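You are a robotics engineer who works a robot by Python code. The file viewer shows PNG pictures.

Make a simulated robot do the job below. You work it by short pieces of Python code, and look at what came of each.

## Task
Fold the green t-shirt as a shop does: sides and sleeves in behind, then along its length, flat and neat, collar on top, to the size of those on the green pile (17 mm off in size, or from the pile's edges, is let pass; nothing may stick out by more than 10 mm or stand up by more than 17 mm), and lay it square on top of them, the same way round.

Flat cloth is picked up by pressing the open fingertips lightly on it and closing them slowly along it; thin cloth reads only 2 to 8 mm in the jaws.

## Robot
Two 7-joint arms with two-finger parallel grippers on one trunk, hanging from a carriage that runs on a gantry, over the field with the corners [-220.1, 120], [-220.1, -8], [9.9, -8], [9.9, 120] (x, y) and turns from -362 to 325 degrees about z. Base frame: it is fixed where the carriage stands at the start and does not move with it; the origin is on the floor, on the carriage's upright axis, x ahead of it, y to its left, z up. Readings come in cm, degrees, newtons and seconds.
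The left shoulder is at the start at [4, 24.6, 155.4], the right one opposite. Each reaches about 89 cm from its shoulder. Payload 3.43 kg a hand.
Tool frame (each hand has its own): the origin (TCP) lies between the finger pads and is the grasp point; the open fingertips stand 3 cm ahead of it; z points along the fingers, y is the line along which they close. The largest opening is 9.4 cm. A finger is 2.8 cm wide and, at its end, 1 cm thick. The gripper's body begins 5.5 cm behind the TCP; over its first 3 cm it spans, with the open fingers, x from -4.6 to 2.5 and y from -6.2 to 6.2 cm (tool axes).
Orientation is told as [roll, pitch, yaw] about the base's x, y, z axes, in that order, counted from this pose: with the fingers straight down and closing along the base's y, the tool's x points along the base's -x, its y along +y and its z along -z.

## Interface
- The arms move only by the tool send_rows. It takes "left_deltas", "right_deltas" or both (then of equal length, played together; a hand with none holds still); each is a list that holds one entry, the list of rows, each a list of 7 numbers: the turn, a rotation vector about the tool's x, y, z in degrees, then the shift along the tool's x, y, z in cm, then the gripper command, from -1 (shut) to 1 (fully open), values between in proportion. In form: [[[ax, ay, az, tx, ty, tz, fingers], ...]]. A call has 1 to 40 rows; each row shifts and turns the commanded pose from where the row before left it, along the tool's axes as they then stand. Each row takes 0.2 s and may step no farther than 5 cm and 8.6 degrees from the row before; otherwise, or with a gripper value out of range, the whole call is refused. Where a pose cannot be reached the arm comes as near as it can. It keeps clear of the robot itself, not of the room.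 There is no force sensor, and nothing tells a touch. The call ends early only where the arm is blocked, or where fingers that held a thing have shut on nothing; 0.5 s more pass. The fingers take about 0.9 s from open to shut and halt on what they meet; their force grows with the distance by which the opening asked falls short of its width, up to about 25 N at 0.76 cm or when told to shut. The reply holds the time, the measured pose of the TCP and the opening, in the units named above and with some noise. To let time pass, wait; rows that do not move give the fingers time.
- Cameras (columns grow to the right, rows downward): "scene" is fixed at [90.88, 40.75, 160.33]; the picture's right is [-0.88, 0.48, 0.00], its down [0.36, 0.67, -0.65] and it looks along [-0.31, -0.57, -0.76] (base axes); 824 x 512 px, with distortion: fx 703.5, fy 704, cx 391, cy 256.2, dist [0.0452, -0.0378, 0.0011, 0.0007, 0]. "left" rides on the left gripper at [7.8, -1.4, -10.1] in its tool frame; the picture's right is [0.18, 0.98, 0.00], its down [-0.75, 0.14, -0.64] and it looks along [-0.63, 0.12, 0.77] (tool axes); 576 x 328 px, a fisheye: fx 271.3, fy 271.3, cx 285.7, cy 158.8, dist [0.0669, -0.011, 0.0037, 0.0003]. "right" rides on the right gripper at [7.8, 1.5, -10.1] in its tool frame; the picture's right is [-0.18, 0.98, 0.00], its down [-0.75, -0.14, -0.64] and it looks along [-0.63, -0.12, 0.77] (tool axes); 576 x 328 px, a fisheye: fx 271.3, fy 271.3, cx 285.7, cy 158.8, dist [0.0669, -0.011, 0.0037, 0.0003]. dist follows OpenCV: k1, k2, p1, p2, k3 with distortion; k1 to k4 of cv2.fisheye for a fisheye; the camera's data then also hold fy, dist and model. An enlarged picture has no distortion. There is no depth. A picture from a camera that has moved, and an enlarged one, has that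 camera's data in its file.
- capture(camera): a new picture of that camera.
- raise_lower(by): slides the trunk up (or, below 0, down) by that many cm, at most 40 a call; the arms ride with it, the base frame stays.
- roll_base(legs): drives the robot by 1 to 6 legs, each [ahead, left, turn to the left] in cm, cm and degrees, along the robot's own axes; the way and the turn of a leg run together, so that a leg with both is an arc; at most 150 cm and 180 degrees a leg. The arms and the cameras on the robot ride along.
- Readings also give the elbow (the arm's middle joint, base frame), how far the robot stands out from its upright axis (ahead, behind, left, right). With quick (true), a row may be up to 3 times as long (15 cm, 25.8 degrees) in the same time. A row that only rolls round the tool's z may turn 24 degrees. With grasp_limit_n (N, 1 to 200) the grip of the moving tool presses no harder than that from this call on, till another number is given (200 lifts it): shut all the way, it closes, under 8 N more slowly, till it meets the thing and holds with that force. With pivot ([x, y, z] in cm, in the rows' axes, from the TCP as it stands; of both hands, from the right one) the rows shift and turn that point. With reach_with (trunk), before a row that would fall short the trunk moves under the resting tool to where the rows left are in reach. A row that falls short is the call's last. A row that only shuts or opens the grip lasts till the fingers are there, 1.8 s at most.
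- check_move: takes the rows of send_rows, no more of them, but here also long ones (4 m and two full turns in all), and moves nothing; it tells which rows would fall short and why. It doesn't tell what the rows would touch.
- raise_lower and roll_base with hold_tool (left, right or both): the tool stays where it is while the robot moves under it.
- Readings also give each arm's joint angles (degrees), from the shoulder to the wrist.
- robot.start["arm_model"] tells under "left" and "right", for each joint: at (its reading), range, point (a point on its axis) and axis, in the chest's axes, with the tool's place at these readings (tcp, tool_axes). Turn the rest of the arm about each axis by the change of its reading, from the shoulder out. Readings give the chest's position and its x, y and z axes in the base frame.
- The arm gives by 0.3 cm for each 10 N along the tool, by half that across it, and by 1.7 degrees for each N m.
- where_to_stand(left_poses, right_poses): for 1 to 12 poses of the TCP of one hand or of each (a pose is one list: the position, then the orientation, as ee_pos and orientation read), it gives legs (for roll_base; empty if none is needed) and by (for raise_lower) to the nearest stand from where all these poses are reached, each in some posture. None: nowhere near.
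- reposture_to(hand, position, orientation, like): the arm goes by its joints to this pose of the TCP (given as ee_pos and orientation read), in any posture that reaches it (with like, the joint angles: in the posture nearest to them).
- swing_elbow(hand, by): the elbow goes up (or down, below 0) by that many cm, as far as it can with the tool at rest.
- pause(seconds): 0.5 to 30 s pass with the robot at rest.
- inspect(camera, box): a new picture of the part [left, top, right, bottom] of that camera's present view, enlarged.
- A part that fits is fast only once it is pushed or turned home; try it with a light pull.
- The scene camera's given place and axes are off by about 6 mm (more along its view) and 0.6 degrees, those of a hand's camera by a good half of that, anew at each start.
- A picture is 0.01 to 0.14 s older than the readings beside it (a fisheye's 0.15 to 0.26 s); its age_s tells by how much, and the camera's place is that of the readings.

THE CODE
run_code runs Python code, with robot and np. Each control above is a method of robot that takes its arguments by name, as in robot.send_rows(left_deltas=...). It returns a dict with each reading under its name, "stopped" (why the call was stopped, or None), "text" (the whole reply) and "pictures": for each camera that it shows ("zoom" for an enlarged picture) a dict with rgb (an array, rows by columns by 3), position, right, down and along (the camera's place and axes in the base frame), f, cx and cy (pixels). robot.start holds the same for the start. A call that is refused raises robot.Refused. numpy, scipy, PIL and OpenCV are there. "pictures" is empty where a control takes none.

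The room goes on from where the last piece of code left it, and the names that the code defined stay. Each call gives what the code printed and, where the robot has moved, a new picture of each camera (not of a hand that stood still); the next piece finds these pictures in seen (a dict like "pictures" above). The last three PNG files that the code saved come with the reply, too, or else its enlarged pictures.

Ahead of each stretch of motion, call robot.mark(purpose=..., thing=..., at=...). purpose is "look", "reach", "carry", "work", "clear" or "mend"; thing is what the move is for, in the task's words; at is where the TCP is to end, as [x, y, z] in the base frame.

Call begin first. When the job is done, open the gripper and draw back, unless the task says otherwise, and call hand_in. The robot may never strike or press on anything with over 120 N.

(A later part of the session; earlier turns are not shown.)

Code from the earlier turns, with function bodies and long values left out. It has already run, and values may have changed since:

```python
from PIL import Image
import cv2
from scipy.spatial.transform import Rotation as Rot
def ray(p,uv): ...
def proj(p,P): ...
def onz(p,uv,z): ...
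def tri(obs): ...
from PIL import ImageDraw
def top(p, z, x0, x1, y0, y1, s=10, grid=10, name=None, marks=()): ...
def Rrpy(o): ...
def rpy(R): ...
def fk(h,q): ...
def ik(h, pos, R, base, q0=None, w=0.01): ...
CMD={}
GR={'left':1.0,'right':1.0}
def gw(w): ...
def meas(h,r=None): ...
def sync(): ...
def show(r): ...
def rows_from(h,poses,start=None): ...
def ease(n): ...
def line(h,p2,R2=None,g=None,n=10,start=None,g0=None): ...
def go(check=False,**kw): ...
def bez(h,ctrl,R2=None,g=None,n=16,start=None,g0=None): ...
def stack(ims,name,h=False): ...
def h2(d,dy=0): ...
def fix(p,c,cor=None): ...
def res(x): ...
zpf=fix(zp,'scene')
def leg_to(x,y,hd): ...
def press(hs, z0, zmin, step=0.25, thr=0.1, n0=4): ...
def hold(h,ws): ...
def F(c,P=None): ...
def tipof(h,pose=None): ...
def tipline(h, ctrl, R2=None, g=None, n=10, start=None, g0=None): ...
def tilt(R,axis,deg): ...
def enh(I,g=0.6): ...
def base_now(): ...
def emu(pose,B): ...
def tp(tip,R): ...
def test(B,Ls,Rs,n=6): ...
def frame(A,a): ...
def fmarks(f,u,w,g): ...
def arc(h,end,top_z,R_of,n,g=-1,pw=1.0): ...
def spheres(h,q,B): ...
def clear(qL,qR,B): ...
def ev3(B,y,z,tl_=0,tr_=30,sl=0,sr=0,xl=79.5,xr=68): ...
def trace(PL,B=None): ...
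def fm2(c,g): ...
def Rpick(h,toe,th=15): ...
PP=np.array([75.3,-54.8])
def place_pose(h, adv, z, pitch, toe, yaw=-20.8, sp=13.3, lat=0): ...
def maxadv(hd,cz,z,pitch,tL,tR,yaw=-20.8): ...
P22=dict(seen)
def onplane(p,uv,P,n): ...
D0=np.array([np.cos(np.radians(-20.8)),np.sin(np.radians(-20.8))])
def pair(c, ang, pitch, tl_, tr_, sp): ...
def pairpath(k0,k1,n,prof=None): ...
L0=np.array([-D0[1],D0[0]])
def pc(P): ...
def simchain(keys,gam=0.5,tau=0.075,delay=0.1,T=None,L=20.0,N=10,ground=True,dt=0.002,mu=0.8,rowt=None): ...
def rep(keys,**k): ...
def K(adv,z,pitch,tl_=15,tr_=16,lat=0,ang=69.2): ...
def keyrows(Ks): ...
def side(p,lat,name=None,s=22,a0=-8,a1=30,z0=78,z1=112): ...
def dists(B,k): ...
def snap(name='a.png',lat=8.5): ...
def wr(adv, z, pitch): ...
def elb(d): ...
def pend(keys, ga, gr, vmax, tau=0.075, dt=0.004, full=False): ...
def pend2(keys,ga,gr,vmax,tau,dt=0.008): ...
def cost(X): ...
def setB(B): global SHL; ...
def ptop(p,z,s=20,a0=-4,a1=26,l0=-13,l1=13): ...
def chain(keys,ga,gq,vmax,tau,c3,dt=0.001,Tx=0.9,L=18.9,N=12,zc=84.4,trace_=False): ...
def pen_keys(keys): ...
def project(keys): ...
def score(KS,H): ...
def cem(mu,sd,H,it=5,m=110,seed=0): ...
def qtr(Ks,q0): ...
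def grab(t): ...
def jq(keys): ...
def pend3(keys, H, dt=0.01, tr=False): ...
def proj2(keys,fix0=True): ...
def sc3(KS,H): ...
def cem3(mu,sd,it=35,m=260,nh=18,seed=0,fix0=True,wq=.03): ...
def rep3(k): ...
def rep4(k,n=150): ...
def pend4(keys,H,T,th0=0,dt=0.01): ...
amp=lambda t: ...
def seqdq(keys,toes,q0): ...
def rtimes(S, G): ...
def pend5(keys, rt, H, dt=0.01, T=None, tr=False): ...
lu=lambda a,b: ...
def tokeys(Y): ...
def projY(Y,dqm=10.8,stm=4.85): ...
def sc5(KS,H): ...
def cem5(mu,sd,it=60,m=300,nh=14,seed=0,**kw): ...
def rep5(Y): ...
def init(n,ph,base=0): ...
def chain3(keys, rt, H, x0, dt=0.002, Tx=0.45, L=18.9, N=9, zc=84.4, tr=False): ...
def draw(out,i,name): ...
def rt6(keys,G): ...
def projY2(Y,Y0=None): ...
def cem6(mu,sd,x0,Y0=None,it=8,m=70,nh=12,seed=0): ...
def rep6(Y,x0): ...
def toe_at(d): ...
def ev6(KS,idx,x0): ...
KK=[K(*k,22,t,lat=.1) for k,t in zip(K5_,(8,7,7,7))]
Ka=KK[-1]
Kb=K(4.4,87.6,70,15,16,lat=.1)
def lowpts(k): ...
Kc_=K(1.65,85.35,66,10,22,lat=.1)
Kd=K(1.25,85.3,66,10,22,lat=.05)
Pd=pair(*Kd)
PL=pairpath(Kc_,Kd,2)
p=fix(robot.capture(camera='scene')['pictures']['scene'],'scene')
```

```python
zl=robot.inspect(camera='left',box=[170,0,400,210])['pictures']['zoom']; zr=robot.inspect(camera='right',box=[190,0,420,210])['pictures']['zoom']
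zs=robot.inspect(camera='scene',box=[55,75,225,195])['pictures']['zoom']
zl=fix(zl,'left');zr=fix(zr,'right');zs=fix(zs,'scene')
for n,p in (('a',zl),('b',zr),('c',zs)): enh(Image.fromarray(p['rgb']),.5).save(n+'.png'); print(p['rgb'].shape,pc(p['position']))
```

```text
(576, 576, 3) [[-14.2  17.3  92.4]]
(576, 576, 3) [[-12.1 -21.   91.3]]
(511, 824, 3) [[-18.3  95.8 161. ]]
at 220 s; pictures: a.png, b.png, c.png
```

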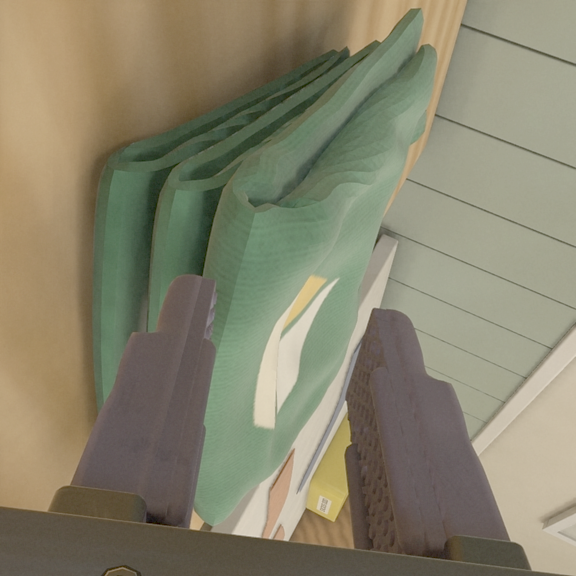

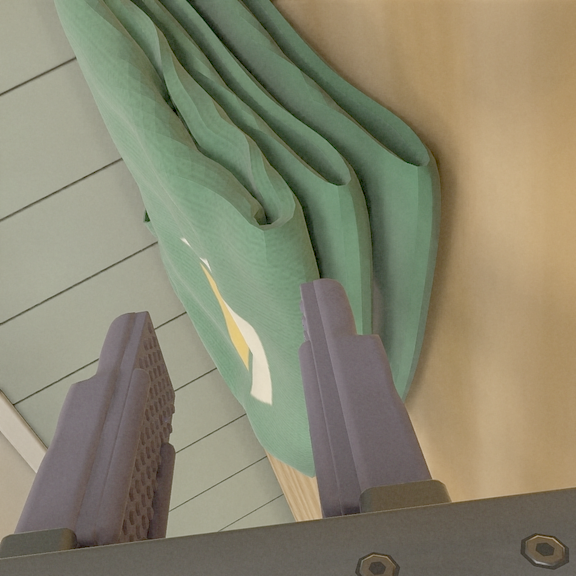

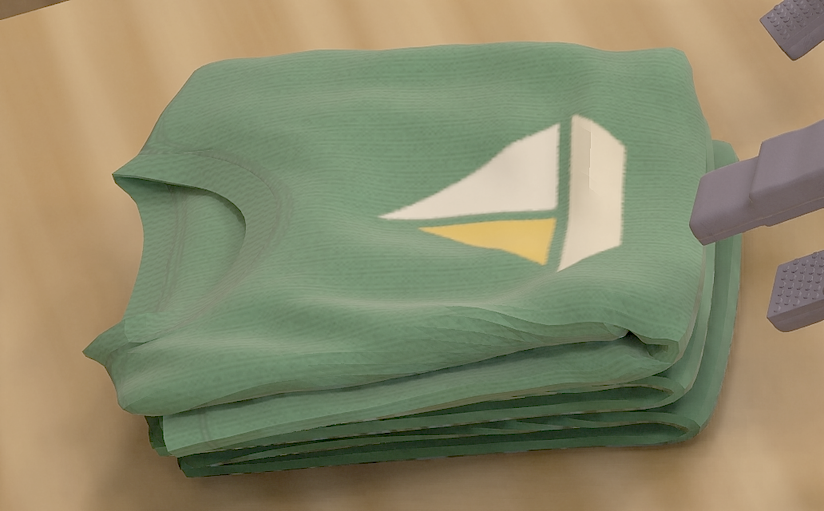

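```python
def T(n,*obs):
    X_,e=tri(obs); print(n,pc(X_)[0],e); return X_
T('hem far-left',(zl,(418,10)),(zs,(168,456)))
T('shoulder left',(zl,(430,46)),(zs,(122,408)))
T('fold U left',(zl,(248,197)),(zs,(676,350)))
T('pile top U left',(zl,(175,182)),(zs,(672,391)))
T('pile low U left',(zl,(115,160)),(zs,(692,432)))
T('pile low far-left',(zl,(335,50)),(zs,(187,476)))
T('sail tip',(zl,(336,280)),(zs,(380,217)),(zr,(182,238)))
T('hull r front',(zl,(275,428)),(zs,(573,115)))
T('hull r back',(zl,(255,425)),(zs,(625,147)))
T('hull l back',(zr,(271,403)),(zs,(622,244)))
T('fold right corner',(zr,(262,226)),(zs,(683,50)))
T('neck R',(zr,(146,221)),(zs,(113,175)))
T('neck L',(zr,(146,221)),(zs,(83,351)))
# silhouettes -> height at given lat planes
def sil(p,uvs,lats):
    for la in lats: print('  lat',la,[tuple(pc(onplane(p,uv,np.r_[PP+la*L0,0],np.r_[L0,0]))[0][[0,2]].tolist()) for uv in uvs])
print('scene far silhouette'); sil(zs,[(200,68),(300,50),(420,46),(520,42),(600,46),(680,48)],(-7,-8,-9))
print('left cam'); sil(zl,[(436,70),(424,130),(395,190),(375,250),(356,310),(340,365),(300,430),(270,475)],(8,4,0,-4,-8))
print('right cam'); sil(zr,[(56,2),(77,60),(105,125),(130,175),(160,250),(185,310),(225,375),(250,425)],(-8,-4,0,4,8))
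```

```text
hem far-left [18.3 10.5 84.7] [0.17, 0.17]
shoulder left [19.9  8.9 85.6] [0.04, 0.04]
fold U left [-0.2  9.1 86. ] [0.04, 0.04]
pile top U left [ 0.6  8.1 83.1] [0.03, 0.03]
pile low U left [ 0.3  8.2 81.1] [0.08, 0.08]
pile low far-left [19.3  7.5 80.8] [0.13, 0.13]
sail tip [11.2  0.1 86.4] [0.11, 0.13, 0.06]
hull r front [ 3.9 -4.1 87.2] [0.14, 0.14]
hull r back [ 1.9 -2.2 86.8] [0.11, 0.11]
hull l back [ 1.9  3.6 86.8] [0.12, 0.12]
fold right corner [ 0.1 -8.9 86.3] [0.11, 0.11]
neck R [18.6  2.4 88.6] [2.2, 2.2]
neck L [21.4  6.4 86.3] [0.01, 0.01]
scene far silhouette
  lat -7 [(18.1, 88.7), (14.2, 89.1), (9.7, 88.8), (5.8, 88.6), (2.8, 88.1), (-0.2, 87.6)]
  lat -8 [(18.5, 88.0), (14.5, 88.4), (9.9, 88.1), (6.1, 87.9), (3.0, 87.4), (-0.0, 86.9)]
  lat -9 [(18.8, 87.3), (14.8, 87.7), (10.2, 87.4), (6.3, 87.2), (3.3, 86.6), (0.1, 86.2)]
left cam
  lat 8 [(19.8, 86.3), (11.8, 88.1), (5.8, 88.8), (1.7, 89.5), (-1.5, 90.1), (-3.7, 90.6), (-6.1, 90.7), (-7.5, 90.6)]
  lat 4 [(34.4, 83.7), (23.0, 86.2), (14.4, 87.3), (8.5, 88.3), (4.0, 89.2), (0.8, 89.8), (-2.7, 89.9), (-4.7, 89.9)]
  lat 0 [(48.9, 81.1), (34.1, 84.3), (22.9, 85.7), (15.3, 87.1), (9.5, 88.2), (5.3, 89.0), (0.8, 89.1), (-1.8, 89.1)]
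  lat -4 [(63.5, 78.5), (45.3, 82.5), (31.5, 84.2), (22.1, 85.9), (14.9, 87.2), (9.8, 88.3), (4.2, 88.4), (1.0, 88.4)]
  lat -8 [(78.1, 75.8), (56.4, 80.6), (40.1, 82.6), (28.9, 84.6), (20.4, 86.2), (14.3, 87.5), (7.7, 87.6), (3.9, 87.6)]
right cam
  lat -8 [(20.2, 86.5), (14.7, 87.4), (9.7, 88.1), (6.3, 88.5), (2.3, 89.1), (-0.4, 89.5), (-3.1, 89.5), (-4.9, 89.7)]
  lat -4 [(30.1, 85.1), (23.0, 86.3), (16.3, 87.2), (12.0, 87.6), (6.7, 88.4), (3.2, 88.9), (-0.4, 89.0), (-2.7, 89.2)]
  lat 0 [(40.1, 83.6), (31.2, 85.1), (23.0, 86.2), (17.6, 86.7), (11.1, 87.7), (6.8, 88.3), (2.4, 88.5), (-0.4, 88.7)]
  lat 4 [(50.0, 82.1), (39.5, 83.9), (29.7, 85.2), (23.3, 85.9), (15.6, 87.0), (10.4, 87.8), (5.1, 87.9), (1.8, 88.2)]
  lat 8 [(59.9, 80.7), (47.7, 82.7), (36.4, 84.2), (28.9, 85.0), (20.0, 86.4), (13.9, 87.2), (7.9, 87.4), (4.0, 87.7)]
at 220 s; pictures: none, as the robot has not moved
```

```python
def view(p,eye_dir,ctr,f=1500,W=900,H=640):
    # upright pinhole re-projection from the same camera place
    o=np.array(p['position']); a=np.array(ctr,float)-o; a/=np.linalg.norm(a); r_=np.cross(a,[0,0,1.]); r_/=np.linalg.norm(r_); d_=np.cross(a,r_)
    u,v=np.meshgrid(np.arange(W)-W/2,np.arange(H)-H/2); P=o+10*(a+u.ravel()[:,None]/f*r_+v.ravel()[:,None]/f*d_); uv=proj(p,P).astype(np.float32)
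    img=cv2.remap(np.ascontiguousarray(p['rgb']),uv[:,0].reshape(H,W),uv[:,1].reshape(H,W),cv2.INTER_CUBIC)
    return dict(rgb=img,position=o,right=r_,down=d_,along=a,f=f,cx=W/2,cy=H/2)
def W3(a,l,z): return np.r_[PP+a*D0+l*L0,z]
zr2=fix(robot.inspect(camera='right',box=[200,0,390,130])['pictures']['zoom'],'right'); zl2=fix(robot.inspect(camera='left',box=[190,0,380,130])['pictures']['zoom'],'left')
vr=view(zr2,None,W3(5,-8,84.5),f=1050); vl=view(zl2,None,W3(5,8,84.5),f=1050)
enh(Image.fromarray(vr['rgb']),.5).save('b.png'); enh(Image.fromarray(vl['rgb']),.5).save('a.png')
for uv,z in (((345,183),83.1),((420,165),81.1)): print(pc(onz(zr,uv,z)))
ptop(zpf,83.3,s=24).save('c.png')
```

```text
[[ 0.9 -8.2 83.1]]
[[-0.2 -8.4 81.1]]
at 220 s; pictures: b.png, a.png, c.png
```

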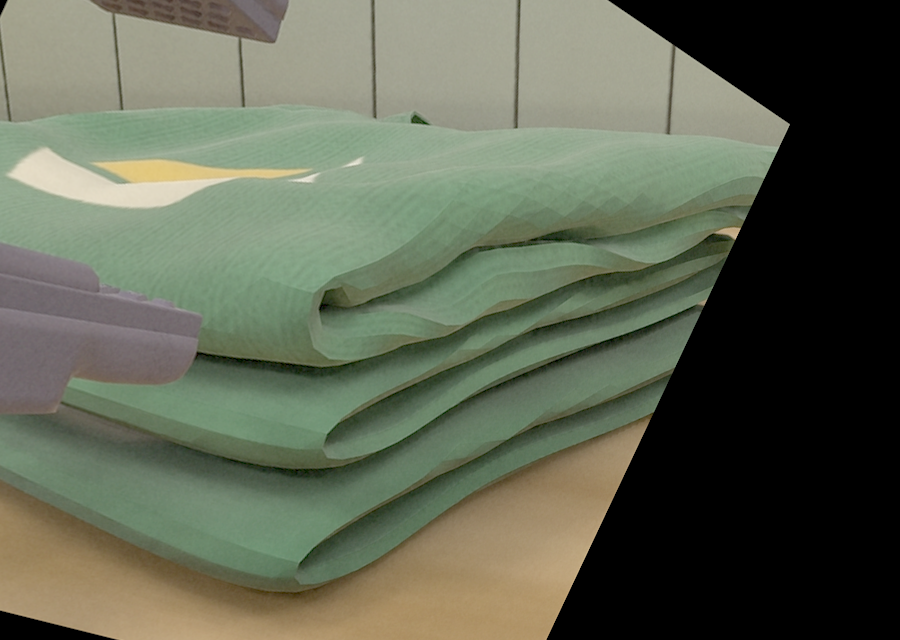

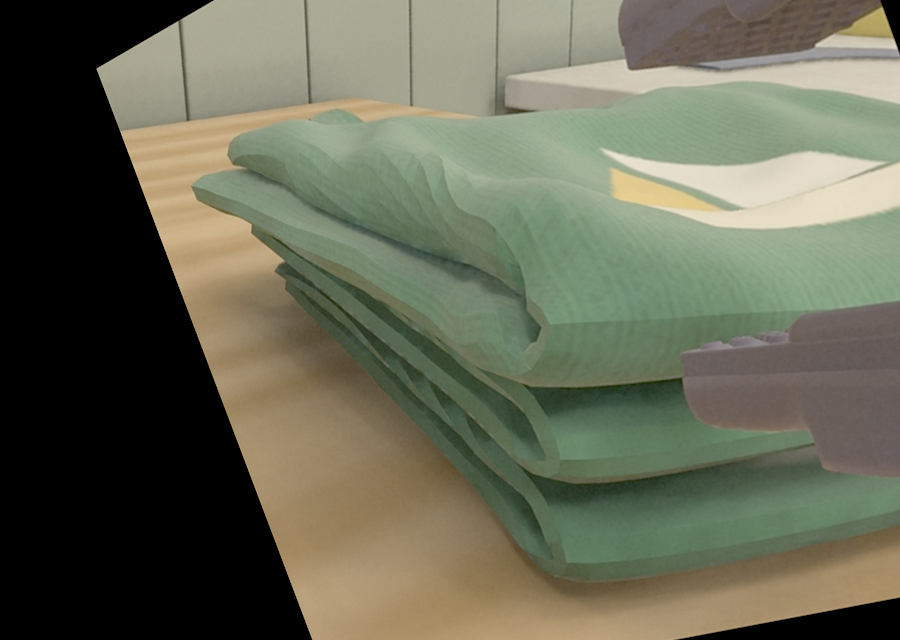

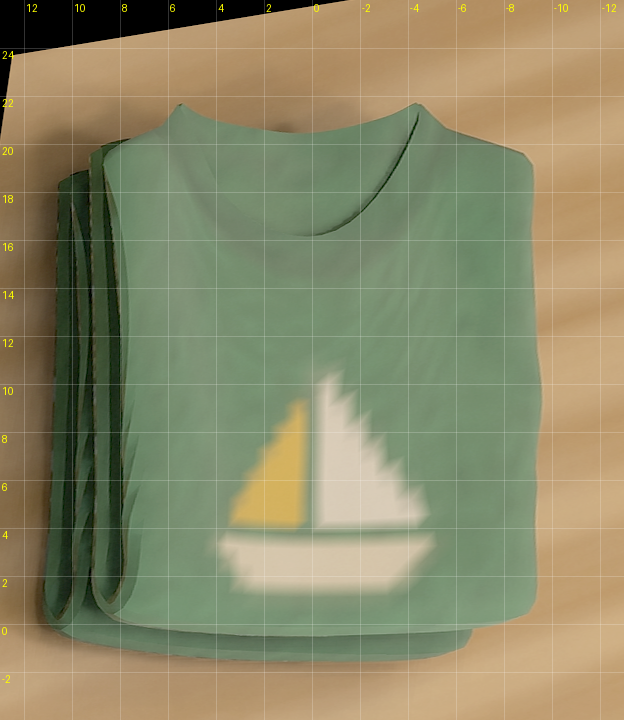

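```python
def Ksp(adv,z,pitch,tl_,tr_,lat=0,sp=15,ang=69.2): return [[*(PP+adv*D0+lat*L0),z],ang,pitch,tl_,tr_,sp]
def toP(P,g,n):
    o={}
    for h in P:
        p0,R0=CMD[h]; p1,R1=P[h][:2]; rv=Rot.from_matrix(R0.T@R1).as_rotvec(); g0=GR[h]
        o[h]=[(p0+(p1-p0)*s,R0@Rot.from_rotvec(rv*s).as_matrix(),g0+(g-g0)*s) for s in ease(n)]
    return o
Kv=Ksp(-3,99,42,0,4,lat=-.5,sp=16); Pv=pair(*Kv); print(dists(base_now(),Kv))
PL=toP(Pv,gw(6.5),7); _=trace(PL)
for h,c in (('left',[7.8,-1.4,-10.1]),('right',[7.8,1.5,-10.1])): print(pc(Pv[h][0]+Pv[h][1]@np.array(c)))
print(robot.check_move(left_deltas=[rows_from('left',PL['left'])],right_deltas=[rows_from('right',PL['right'])])['text'])
```

```text
[64.3, 60.6]
[(12.1, 0), (11.4, 0), (9.8, 0), (9.4, 0), (8.8, 0), (6.8, 0), (6.7, 0)]
{'left': array([ 67., -14., -35.,  56.,  22., -88., -68.]), 'right': array([ 112.,   25., -113.,   65.,  -48.,    4.,   36.])}
[[-12.8  15.3 107.8]]
[[-12.5 -17.2 107.3]]
every row is in reach
at 220 s; pictures: scene
```

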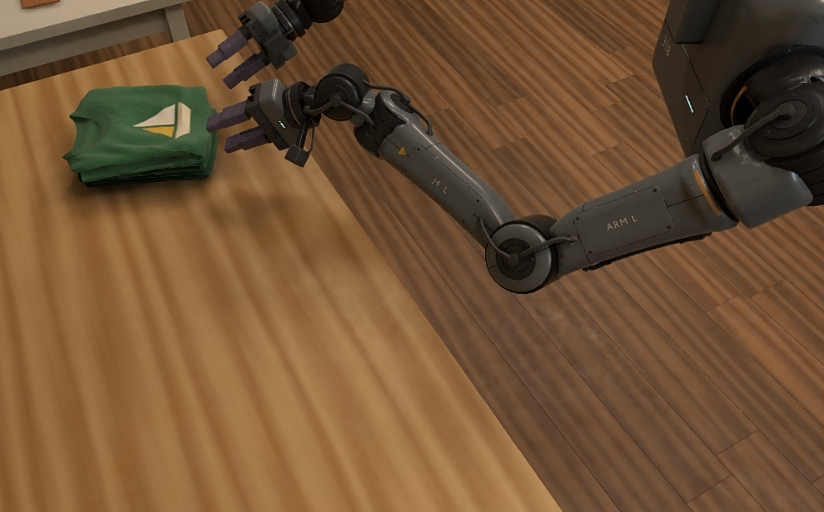

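```python
def camat(h,p,R):
    c={'left':([7.8,-1.4,-10.1],[.18,.98,0],[-.75,.14,-.64],[-.63,.12,.77]),'right':([7.8,1.5,-10.1],[-.18,.98,0],[-.75,-.14,-.64],[-.63,-.12,.77])}[h]
    return dict(position=p+R@np.array(c[0]),right=R@np.array(c[1]),down=R@np.array(c[2]),along=R@np.array(c[3]),f=271.3,cx=285.7,cy=158.8,model='fisheye',dist=[0.0669,-0.011,0.0037,0.0003])
CORN=np.array([W3(0,9,86),W3(19,10.5,85),W3(22,0,86),W3(20,-10,86),W3(0,-9,86)])
Kv=Ksp(-.5,99,45,-3,-2,lat=-.6,sp=16); Pv=pair(*Kv); print(dists(base_now(),Kv))
for h in Pv: c=camat(h,*Pv[h][:2]); print(pc(c['position']),proj(c,CORN).round(0).tolist())
PL=toP(Pv,gw(7),7); _=trace(PL)
c=robot.check_move(left_deltas=[rows_from('left',PL['left'])],right_deltas=[rows_from('right',PL['right'])])['text']; print(c)
if 'every row is in reach' in c:
    robot.mark(purpose='clear',thing='green t-shirt',at=[float(v) for v in PL['right'][-1][0].round(1)])
    r=go(**PL)
```

```text
[66.3, 62.0]
[[-11.   14.5 107.5]] [[186.0, 34.0], [317.0, 18.0], [318.0, 89.0], [296.0, 146.0], [188.0, 188.0]]
[[-11.  -15.9 107.4]] [[381.0, 193.0], [284.0, 150.0], [254.0, 93.0], [245.0, 30.0], [385.0, 46.0]]
[(12.5, 0), (10.5, 0), (10.0, 0), (8.4, 0), (5.9, 0), (4.3, 0), (3.7, 0)]
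{'left': array([ 71., -15., -37.,  47.,  21., -83., -66.]), 'right': array([ 111.,   20., -113.,   59.,  -49.,   -1.,   36.])}
every row is in reach
t 221.8 stopped None chest [9.93, -7.67, 110.06] base [9.56, -7.82, -29.8]
  left [75.34, -47.09, 101.08] [44.9, 1.8, -108.5] w 6.84 q [71.3, -15.4, -36.5, 46.8, 20.4, -82.7, -64.6]
  right [69.78, -61.84, 101.19] [-45.1, 1.5, 67.8] w 6.84 q [110.3, 19.8, -112.5, 59.1, -49.2, -2.0, 35.7]
  err left [-0.08  0.01 -0.04]
  err right [-0.05 -0.03  0.07]
at 222 s; pictures: scene, right, left
```

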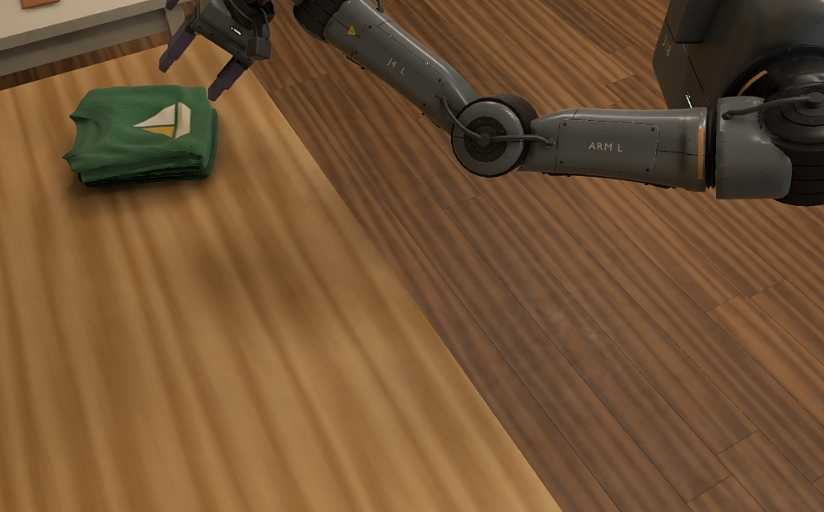

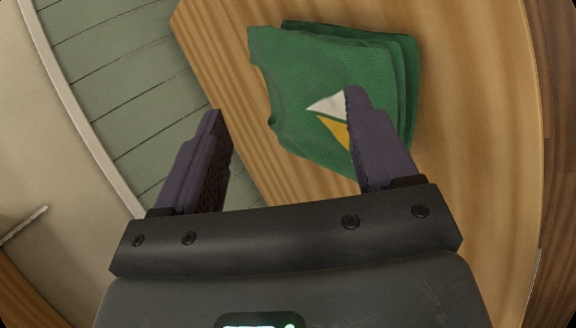

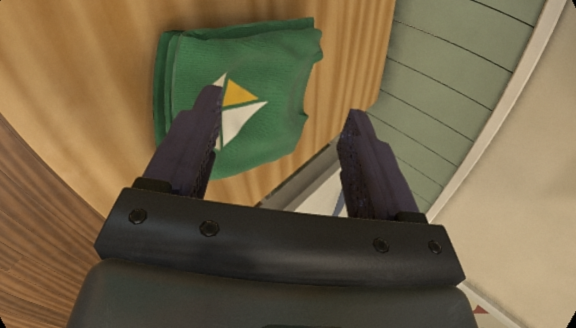

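```python
ul=fix(robot.inspect(camera='left',box=[135,0,345,190])['pictures']['zoom'],'left'); ur=fix(robot.inspect(camera='right',box=[228,0,438,190])['pictures']['zoom'],'right')
ptop(ul,86,s=28).save('a.png'); ptop(ur,86,s=28).save('b.png')
wl=view(ul,None,W3(9,1,85),f=1000,W=800,H=640); wr_=view(ur,None,W3(9,-1,85),f=1000,W=800,H=640)
enh(Image.fromarray(np.hstack([wl['rgb'],wr_['rgb']])),.5).save('c.png')
```

```text
at 222 s; pictures: a.png, b.png, c.png
```

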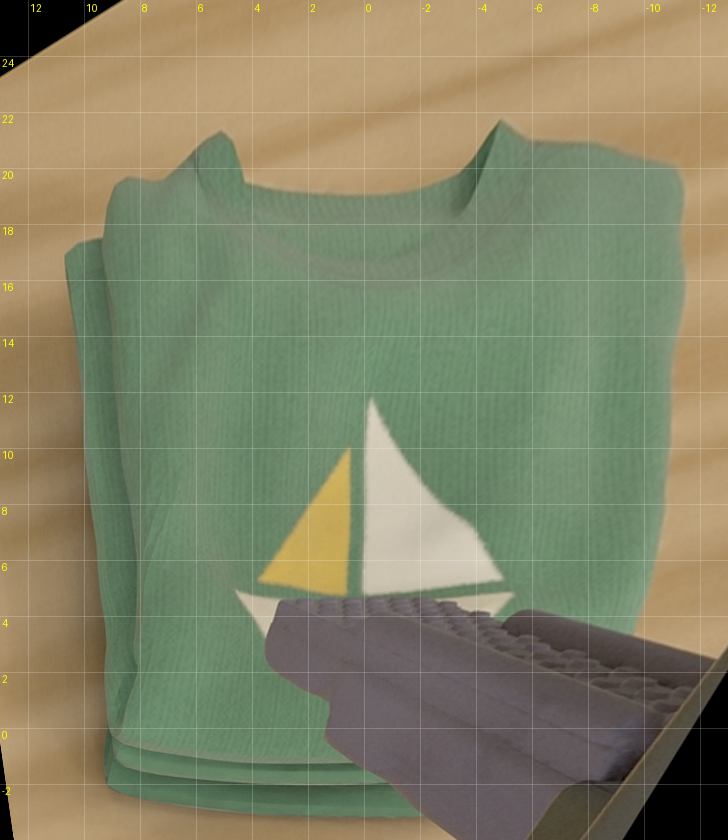

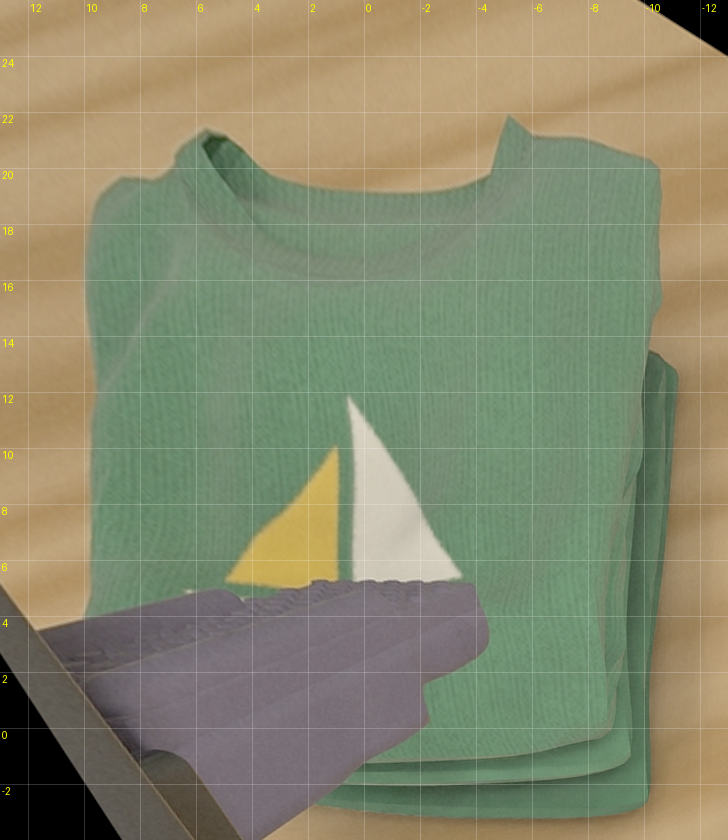

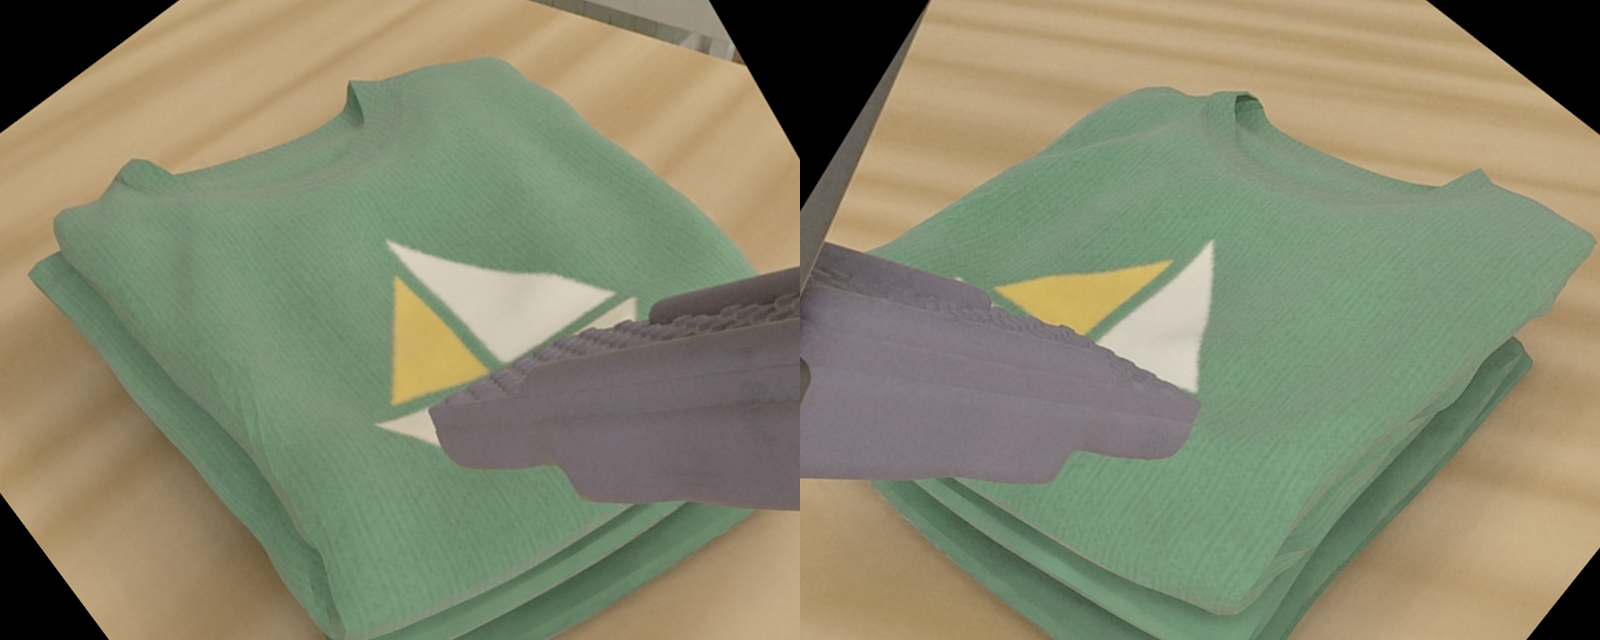

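```python
def O(uv,s=28,a1=26,l1=13,z=86): return W3(a1-uv[1]/s,l1-uv[0]/s,z)
def T2(n,uvl,uvr): 
    X_,e=tri([(ul,proj(ul,O(uvl))[0]),(ur,proj(ur,O(uvr))[0])]); print(n,pc(X_)[0],e)
T2('neck L',(220,131),(205,129));T2('neck R',(501,119),(509,116));T2('shoulder R',(680,168),(657,163));T2('shoulder L',(124,179),(120,179));T2('sail',(371,397),(348,396));T2('yellow',(349,449),(337,446))
T2('yellow corner',(258,580),(226,580));T2('white corner',(503,578),(462,578))
big=view(zr2,None,W3(12,-9,85),f=2300,W=900,H=640); I=enh(Image.fromarray(big['rgb']),.5); d=ImageDraw.Draw(I)
for la,z,c in ((-8.5,84.6,'red'),(-10,84.6,'yellow'),(-10.6,86.4,'cyan')):
    uv=proj(big,[W3(a,la,z) for a in range(0,22,2)]); d.line([tuple(u) for u in uv],fill=c)
    for a,u in zip(range(0,22,2),uv): d.text(tuple(u),str(a),fill=c)
I.save('a.png')
b2=view(fix(robot.inspect(camera='right',box=[240,10,340,70])['pictures']['zoom'],'right'),None,W3(14,-9.5,85),f=3000,W=900,H=700); enh(Image.fromarray(b2['rgb']),.5).save('b.png')
```

```text
neck L [20.8  5.3 86.4] [0.02, 0.02]
neck R [22.1 -5.1 85.8] [0.03, 0.03]
shoulder R [ 19.2 -10.6  86.6] [0.05, 0.05]
shoulder L [19.5  8.6 86.1] [0.0, 0.0]
sail [11.2  0.1 86.6] [0.01, 0.01]
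yellow [ 9.7  0.7 86.3] [0.04, 0.04]
yellow corner [ 4.7  4.2 86.8] [0.0, 0.0]
white corner [ 4.6 -4.1 87. ] [0.0, 0.0]
at 222 s; pictures: a.png, b.png
```

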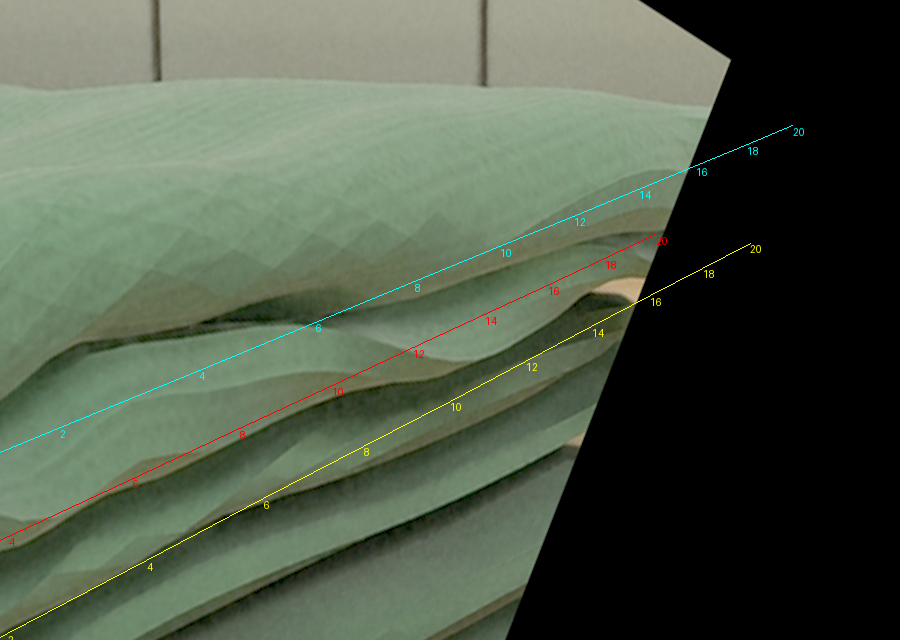

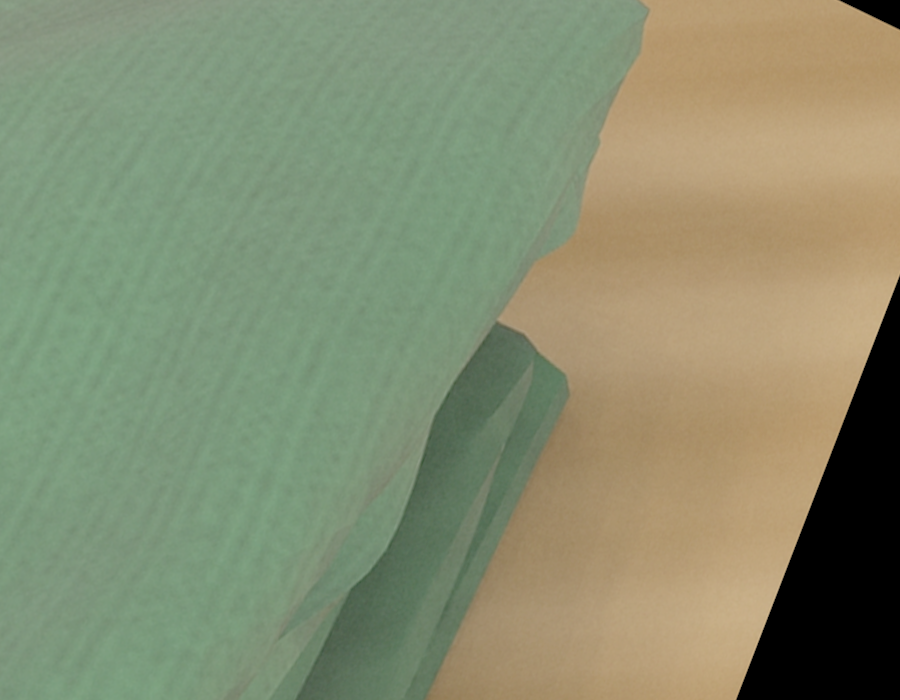

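```python
import os
def walk(n,v,dep=0):
    if isinstance(v,dict):
        if 'rgb' in v: yield n,v
        elif dep<3:
            for k,w in v.items(): yield from walk(f'{n}[{k}]',w,dep+1)
    elif isinstance(v,(list,tuple)) and dep<2 and len(v)<30:
        for k,w in enumerate(v): yield from walk(f'{n}[{k}]',w,dep+1)
PICS=[]
for n,v in list(globals().items()):
    if n.startswith('_') or n in('PICS',): continue
    PICS+=list(walk(n,v))
print([(n,p['rgb'].shape[:2]) for n,p in PICS]); print(os.listdir('.'))
W_=Image.new('RGB',(8*200,((len(PICS)+7)//8)*140))
for i,(n,p) in enumerate(PICS):
    I=Image.fromarray(p['rgb']).resize((200,140)); ImageDraw.Draw(I).text((2,2),n,fill='yellow'); W_.paste(I,(200*(i%8),140*(i//8)))
W_.save('a.png')
for n in ['P%d'%i for i in range(1,26)]:
    P_=globals().get(n)
    if isinstance(P_,dict):
        try: print(n,{h:(len(v),(v[0][0]+3*v[0][1][:,2]).round(0).tolist(),(v[-1][0]+3*v[-1][1][:,2]).round(1).tolist(),v[-1][1][:,2].round(2).tolist(),v[-1][1][:,1].round(2).tolist(),round(v[-1][2],2)) for h,v in P_.items()})
        except Exception as e: print(n,'?')
```

```text
[('seen[scene]', (512, 824)), ('seen[right]', (328, 576)), ('seen[left]', (328, 576)), ('p', (511, 824)), ('P0[scene]', (512, 824)), ('P0[right]', (328, 576)), ('P0[left]', (328, 576)), ('Lc', (328, 576)), ('Rc', (328, 576)), ('Z[pile]', (511, 824)), ('Z[hem]', (511, 824)), ('Z[slv]', (511, 824)), ('zp', (511, 824)), ('P1[scene]', (512, 824)), ('P1[right]', (328, 576)), ('P1[left]', (328, 576)), ('P2[left]', (328, 576)), ('P2[right]', (328, 576)), ('P2[scene]', (512, 824)), ('P3[scene]', (512, 824)), ('P3[right]', (328, 576)), ('P3[left]', (328, 576)), ('OBS[0][1]', (328, 576)), ('OBS[1][1]', (328, 576)), ('OBS[2][1]', (328, 576)), ('OBS[3][1]', (328, 576)), ('OBS[4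][1]', (512, 824)), ('OBS[5][1]', (328, 576)), ('OBS[6][1]', (328, 576)), ('OBS[7][1]', (328, 576)), ('OBS[8][1]', (328, 576)), ('zpf', (511, 824)), ('Rf', (328, 576)), ('P4[scene]', (512, 824)), ('P4[right]', (328, 576)), ('P4[left]', (328, 576)), ('P5[left]', (328, 576)), ('P5[right]', (328, 576)), ('P6[scene]', (512, 824)), ('P6[right]', (328, 576)), ('P6[left]', (328, 576)), ('z1', (576, 576)), ('z2', (511, 824)), ('r_', (328, 576)), ('P7[scene]', (512, 824)), ('P7[right]', (328, 576)), ('P7[left]', (328, 576)), ('P8[scene]', (512, 824)), ('P8[right]', (328, 576)), ('P8[left]', (328, 576)), ('P9[scene]', (512, 824)), ('P9[right]', (328, 576)), ('P9[left]', (328, 576)), ('P10[scene]', (512, 824)), ('P10[right]', (328, 576)), ('P10[left]', (328, 576)), ('zl', (576, 576)), ('zs', (511, 824)), ('P11[scene]', (512, 824)), ('P11[right]', (328, 576)), ('P11[left]', (328, 576)), ('P12[scene]', (512, 824)), ('P12[right]', (328, 576)), ('P12[left]', (328, 576)), ('P13[left]', (328, 576)), ('P13[right]', (328, 576)), ('P14[scene]', (512, 824)), ('P14[right]', (328, 576)), ('P14[left]', (328, 576)), ('P15[scene]', (512, 824)), ('P15[right]', (328, 576)), ('P15[left]', (328, 576)), ('P16[scene]', (512, 824)), ('P16[right]', (328, 576)), ('P16[left]', (328, 576)), ('P17[scene]', (512, 824)), ('P17[right]', (328, 576)), ('P17[left]', (328, 576)), ('P18[scene]', (512, 824)), ('P18[right]', (328, 576)), ('P18[left]', (328, 576)), ('P19[scene]', (512, 824)), ('P19[right]', (328, 576)), ('P19[left]', (328, 576)), ('P20[scene]', (512, 824)), ('P20[right]', (328, 576)), ('P20[left]', (328, 576)), ('P21[scene]', (512, 824)), ('P21[right]', (328, 576)), ('P21[left]', (328, 576)), ('P22[scene]', (512, 824)), ('P22[right]', (328, 576)), ('P22[left]', (328, 576)), ('P23[scene]', (512, 824)),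 ('P23[right]', (328, 576)), ('P23[left]', (328, 576)), ('FR[0][1]', (512, 824)), ('FR[1][1]', (512, 824)), ('FR[2][1]', (512, 824)), ('FR[3][1]', (512, 824)), ('FR[4][1]', (512, 824)), ('FR[5][1]', (512, 824)), ('FR[6][1]', (512, 824)), ('FR[7][1]', (512, 824)), ('FR[8][1]', (512, 824)), ('FR[9][1]', (512, 824)), ('FR[10][1]', (512, 824)), ('FR[11][1]', (512, 824)), ('FR[12][1]', (512, 824)), ('FR[13][1]', (512, 824)), ('vl', (640, 900)), ('P24[scene]', (512, 824)), ('P24[right]', (328, 576)), ('P24[left]', (328, 576)), ('P25[scene]', (512, 824)), ('P25[right]', (328, 576)), ('P25[left]', (328, 576)), ('l', (328, 576)), ('SEQ[0][1]', (512, 824)), ('SEQ[1][1]', (512, 824)), ('SEQ[2][1]', (512, 824)), ('SEQ[3][1]', (512, 824)), ('SEQ[4][1]', (512, 824)), ('b2', (700, 900)), ('zr', (576, 576)), ('zr2', (576, 576)), ('zl2', (576, 576)), ('vr', (640, 900)), ('ul', (576, 576)), ('ur', (576, 576)), ('wl', (640, 800)), ('wr_', (640, 800)), ('big', (640, 900))]
['now.json', '.link', 'left0.png', 'tp.png', '.new', 'slow.png', 'a.png', 'tl.png', '.mark', 'c.png', 'quick2.png', '.shown', 'quick.png', 'right0.png', 'scene0.png', 'printed.txt', 'tr.png', 'pics', 'ts.png', 'b.png']
P1 ?
P2 ?
P3 ?
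P4 ?
P5 ?
P6 ?
P7 ?
P8 ?
P9 ?
P10 ?
P11 ?
P12 ?
P13 ?
P14 ?
P15 ?
P16 ?
P17 ?
P18 ?
P19 ?
P20 ?
P21 ?
P22 ?
P23 ?
P24 ?
P25 ?
at 222 s; pictures: none, as the robot has not moved
```

```python
def sheet(names,cam,name,w=412,h=256,cols=4):
    names=[n for n in names if cam in globals()[n]]
    W_=Image.new('RGB',(cols*w,((len(names)+cols-1)//cols)*h))
    for i,n in enumerate(names):
        I=enh(Image.fromarray(globals()[n][cam]['rgb']).resize((w,h)),.6); ImageDraw.Draw(I).text((2,2),n,fill='yellow'); W_.paste(I,(w*(i%cols),h*(i//cols)))
    W_.save(name)
sheet(['P%d'%i for i in (0,4,6,8,10,12,14,15,16,17,18,19,20,21,22,23)],'scene','a.png')
sheet(['P%d'%i for i in range(12,24)],'left','b.png',h=234); sheet(['P%d'%i for i in range(12,24)],'right','c.png',h=234)
```

```text
at 222 s; pictures: a.png, b.png, c.png
```

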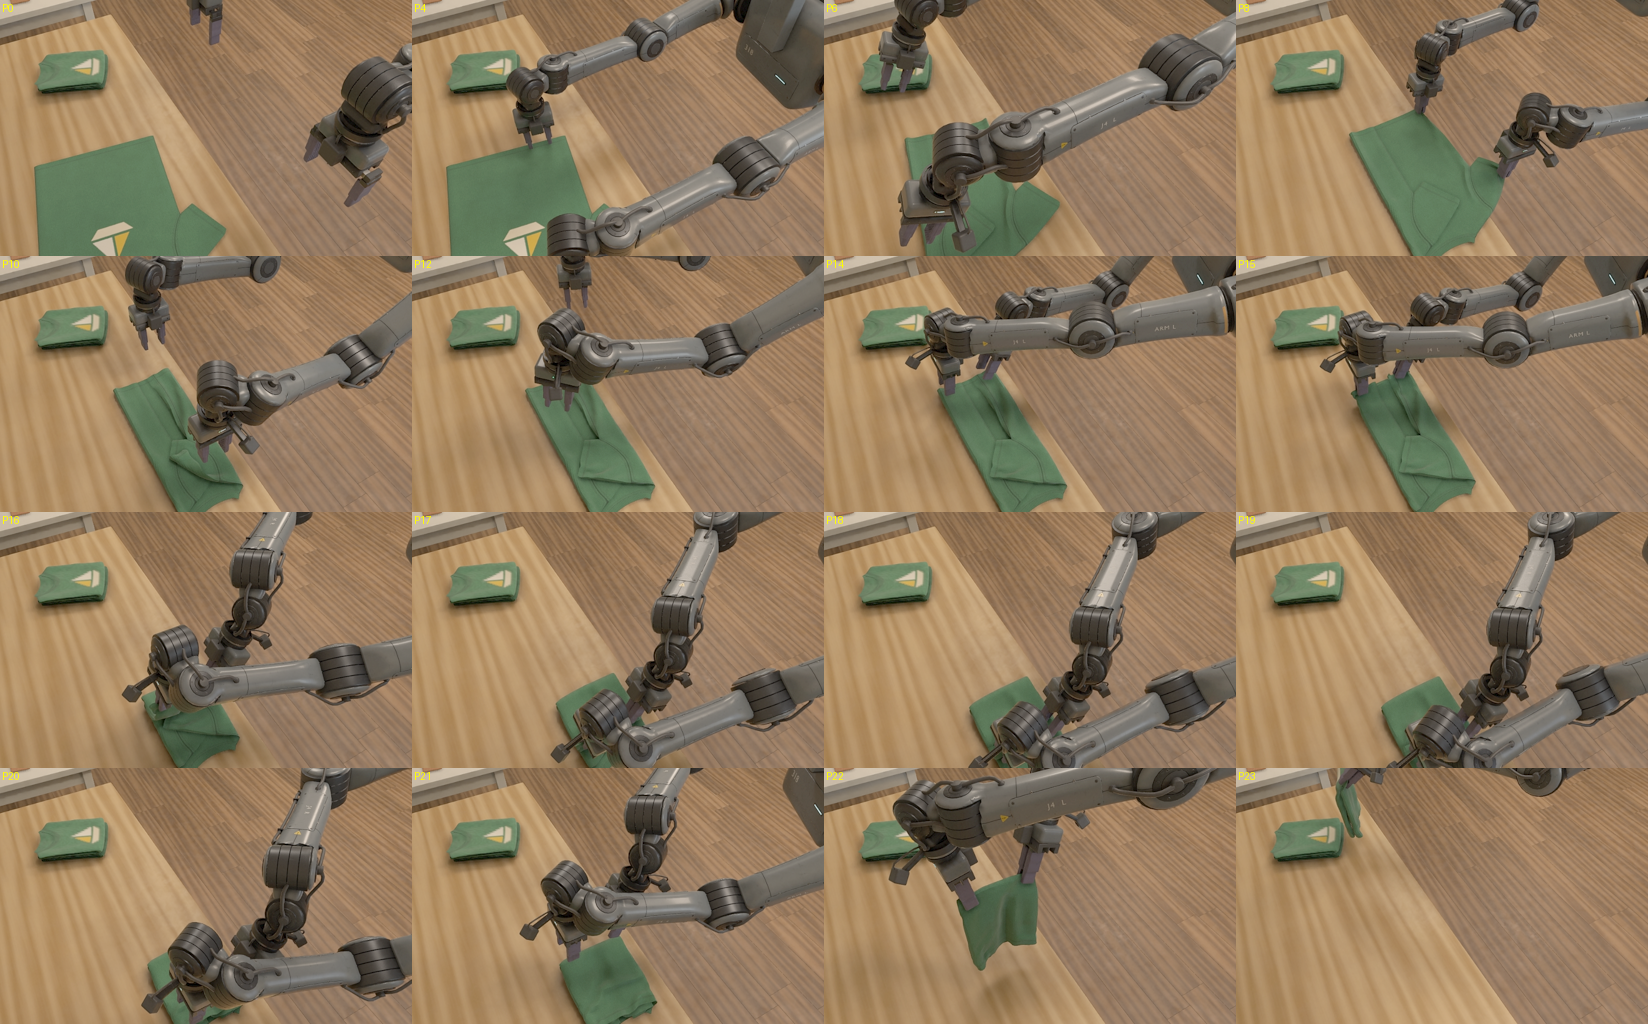

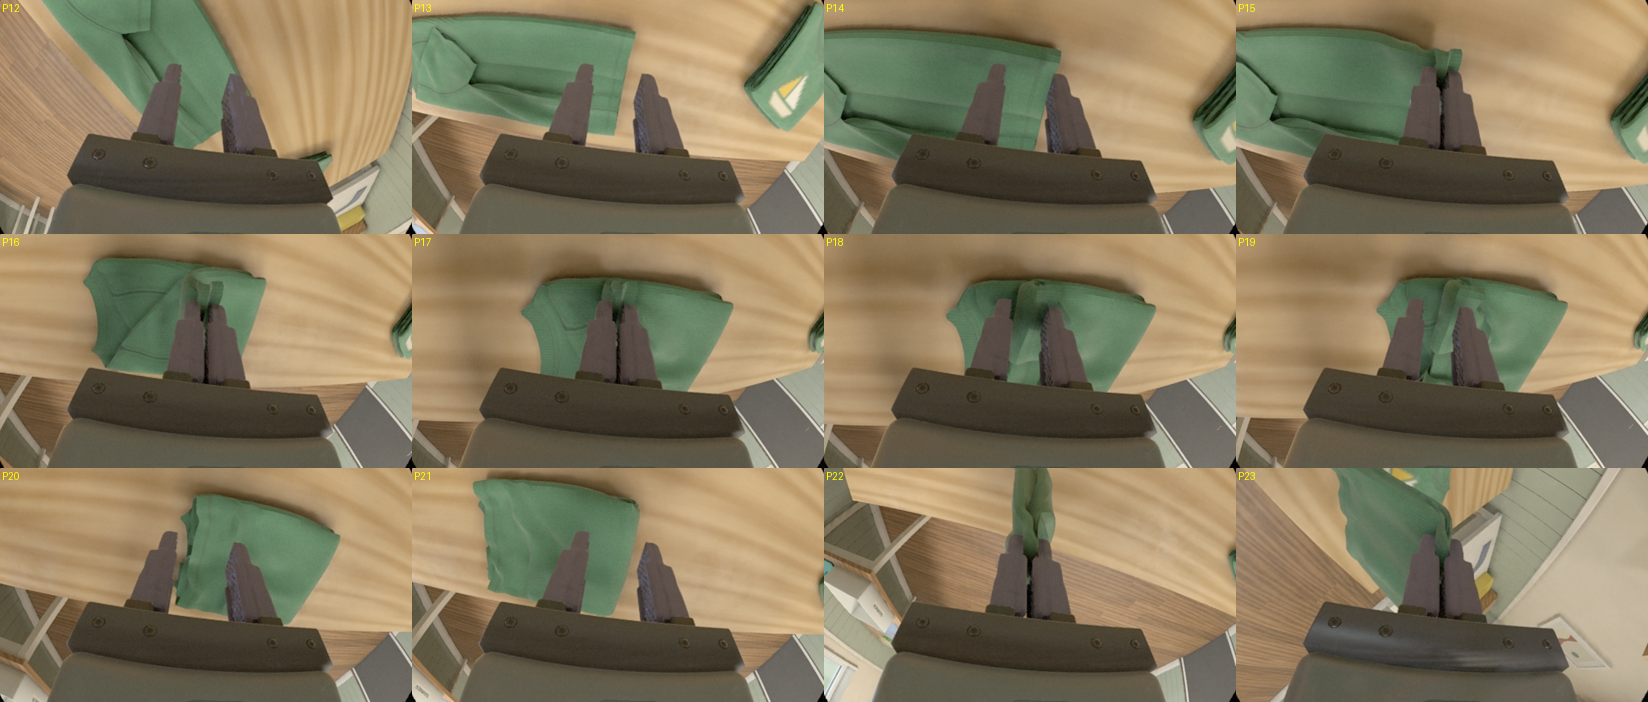

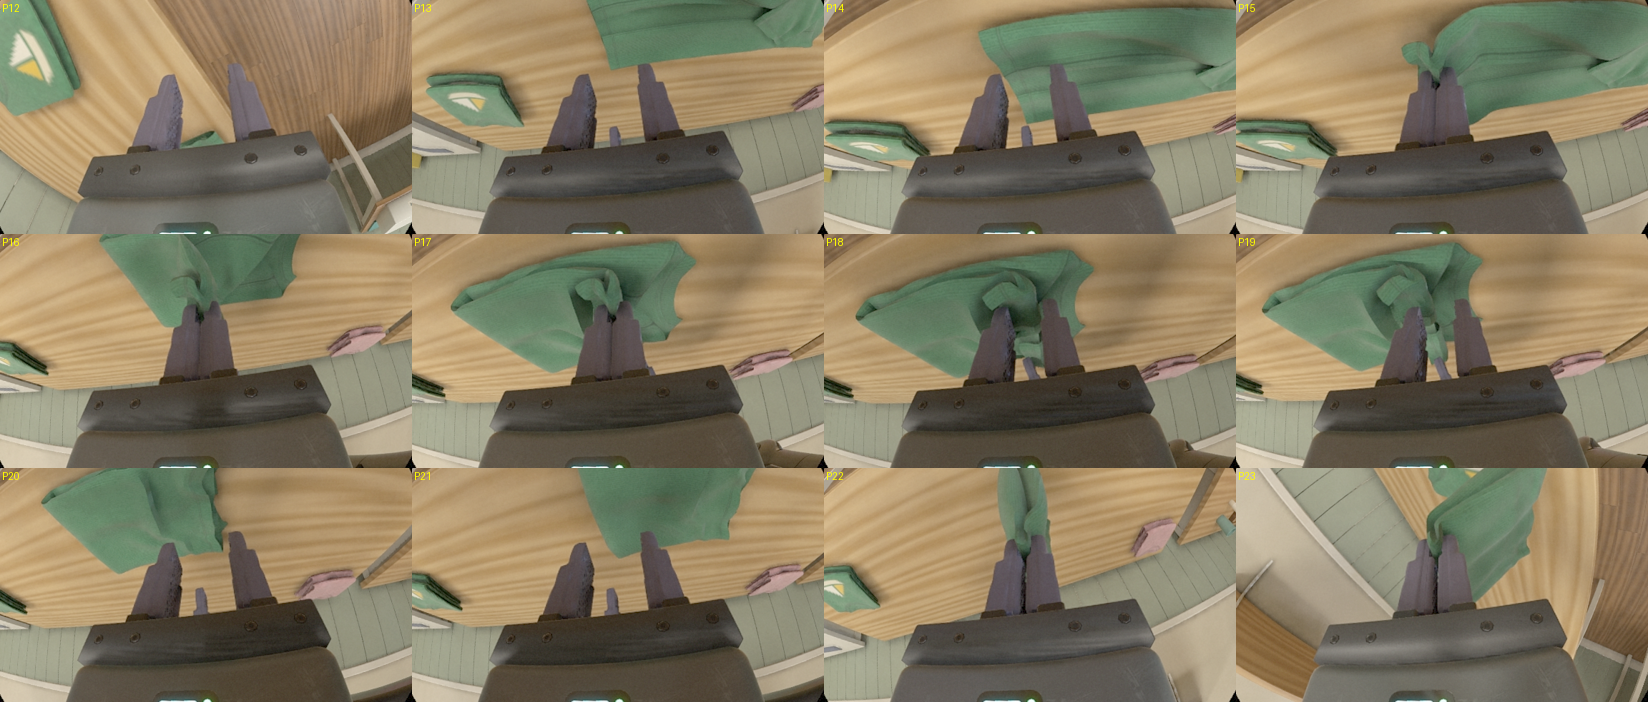

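```python
def tp_(n,cam,z,x0=58,x1=86,y0=-34,y1=22,s=16):
    p=globals()[n][cam]; return top(p if isinstance(p['right'],np.ndarray) and 'fixed' in p else fix(p,cam),z,x0,x1,y0,y1,s,2)
ims_=[tp_('P12','scene',80.8),tp_('P13','left',80.8),tp_('P21','scene',81.5),tp_('P21','left',81.5)]
print([I.size for I in ims_]); w,h=ims_[0].size
for nm,(a,b) in (('a.png',ims_[:2]),('b.png',ims_[2:])):
    W_=Image.new('RGB',(w,2*h) if w>h else (2*w,h)); W_.paste(enh(a,.6),(0,0)); W_.paste(enh(b,.6),(0,h) if w>h else (w,0)); W_.save(nm)
enh(Image.fromarray(P22['scene']['rgb'][150:430,200:500]).resize((900,840),Image.BICUBIC),.6).save('c.png')
```

```text
[(896, 448), (896, 448), (896, 448), (896, 448)]
at 222 s; pictures: a.png, b.png, c.png
```

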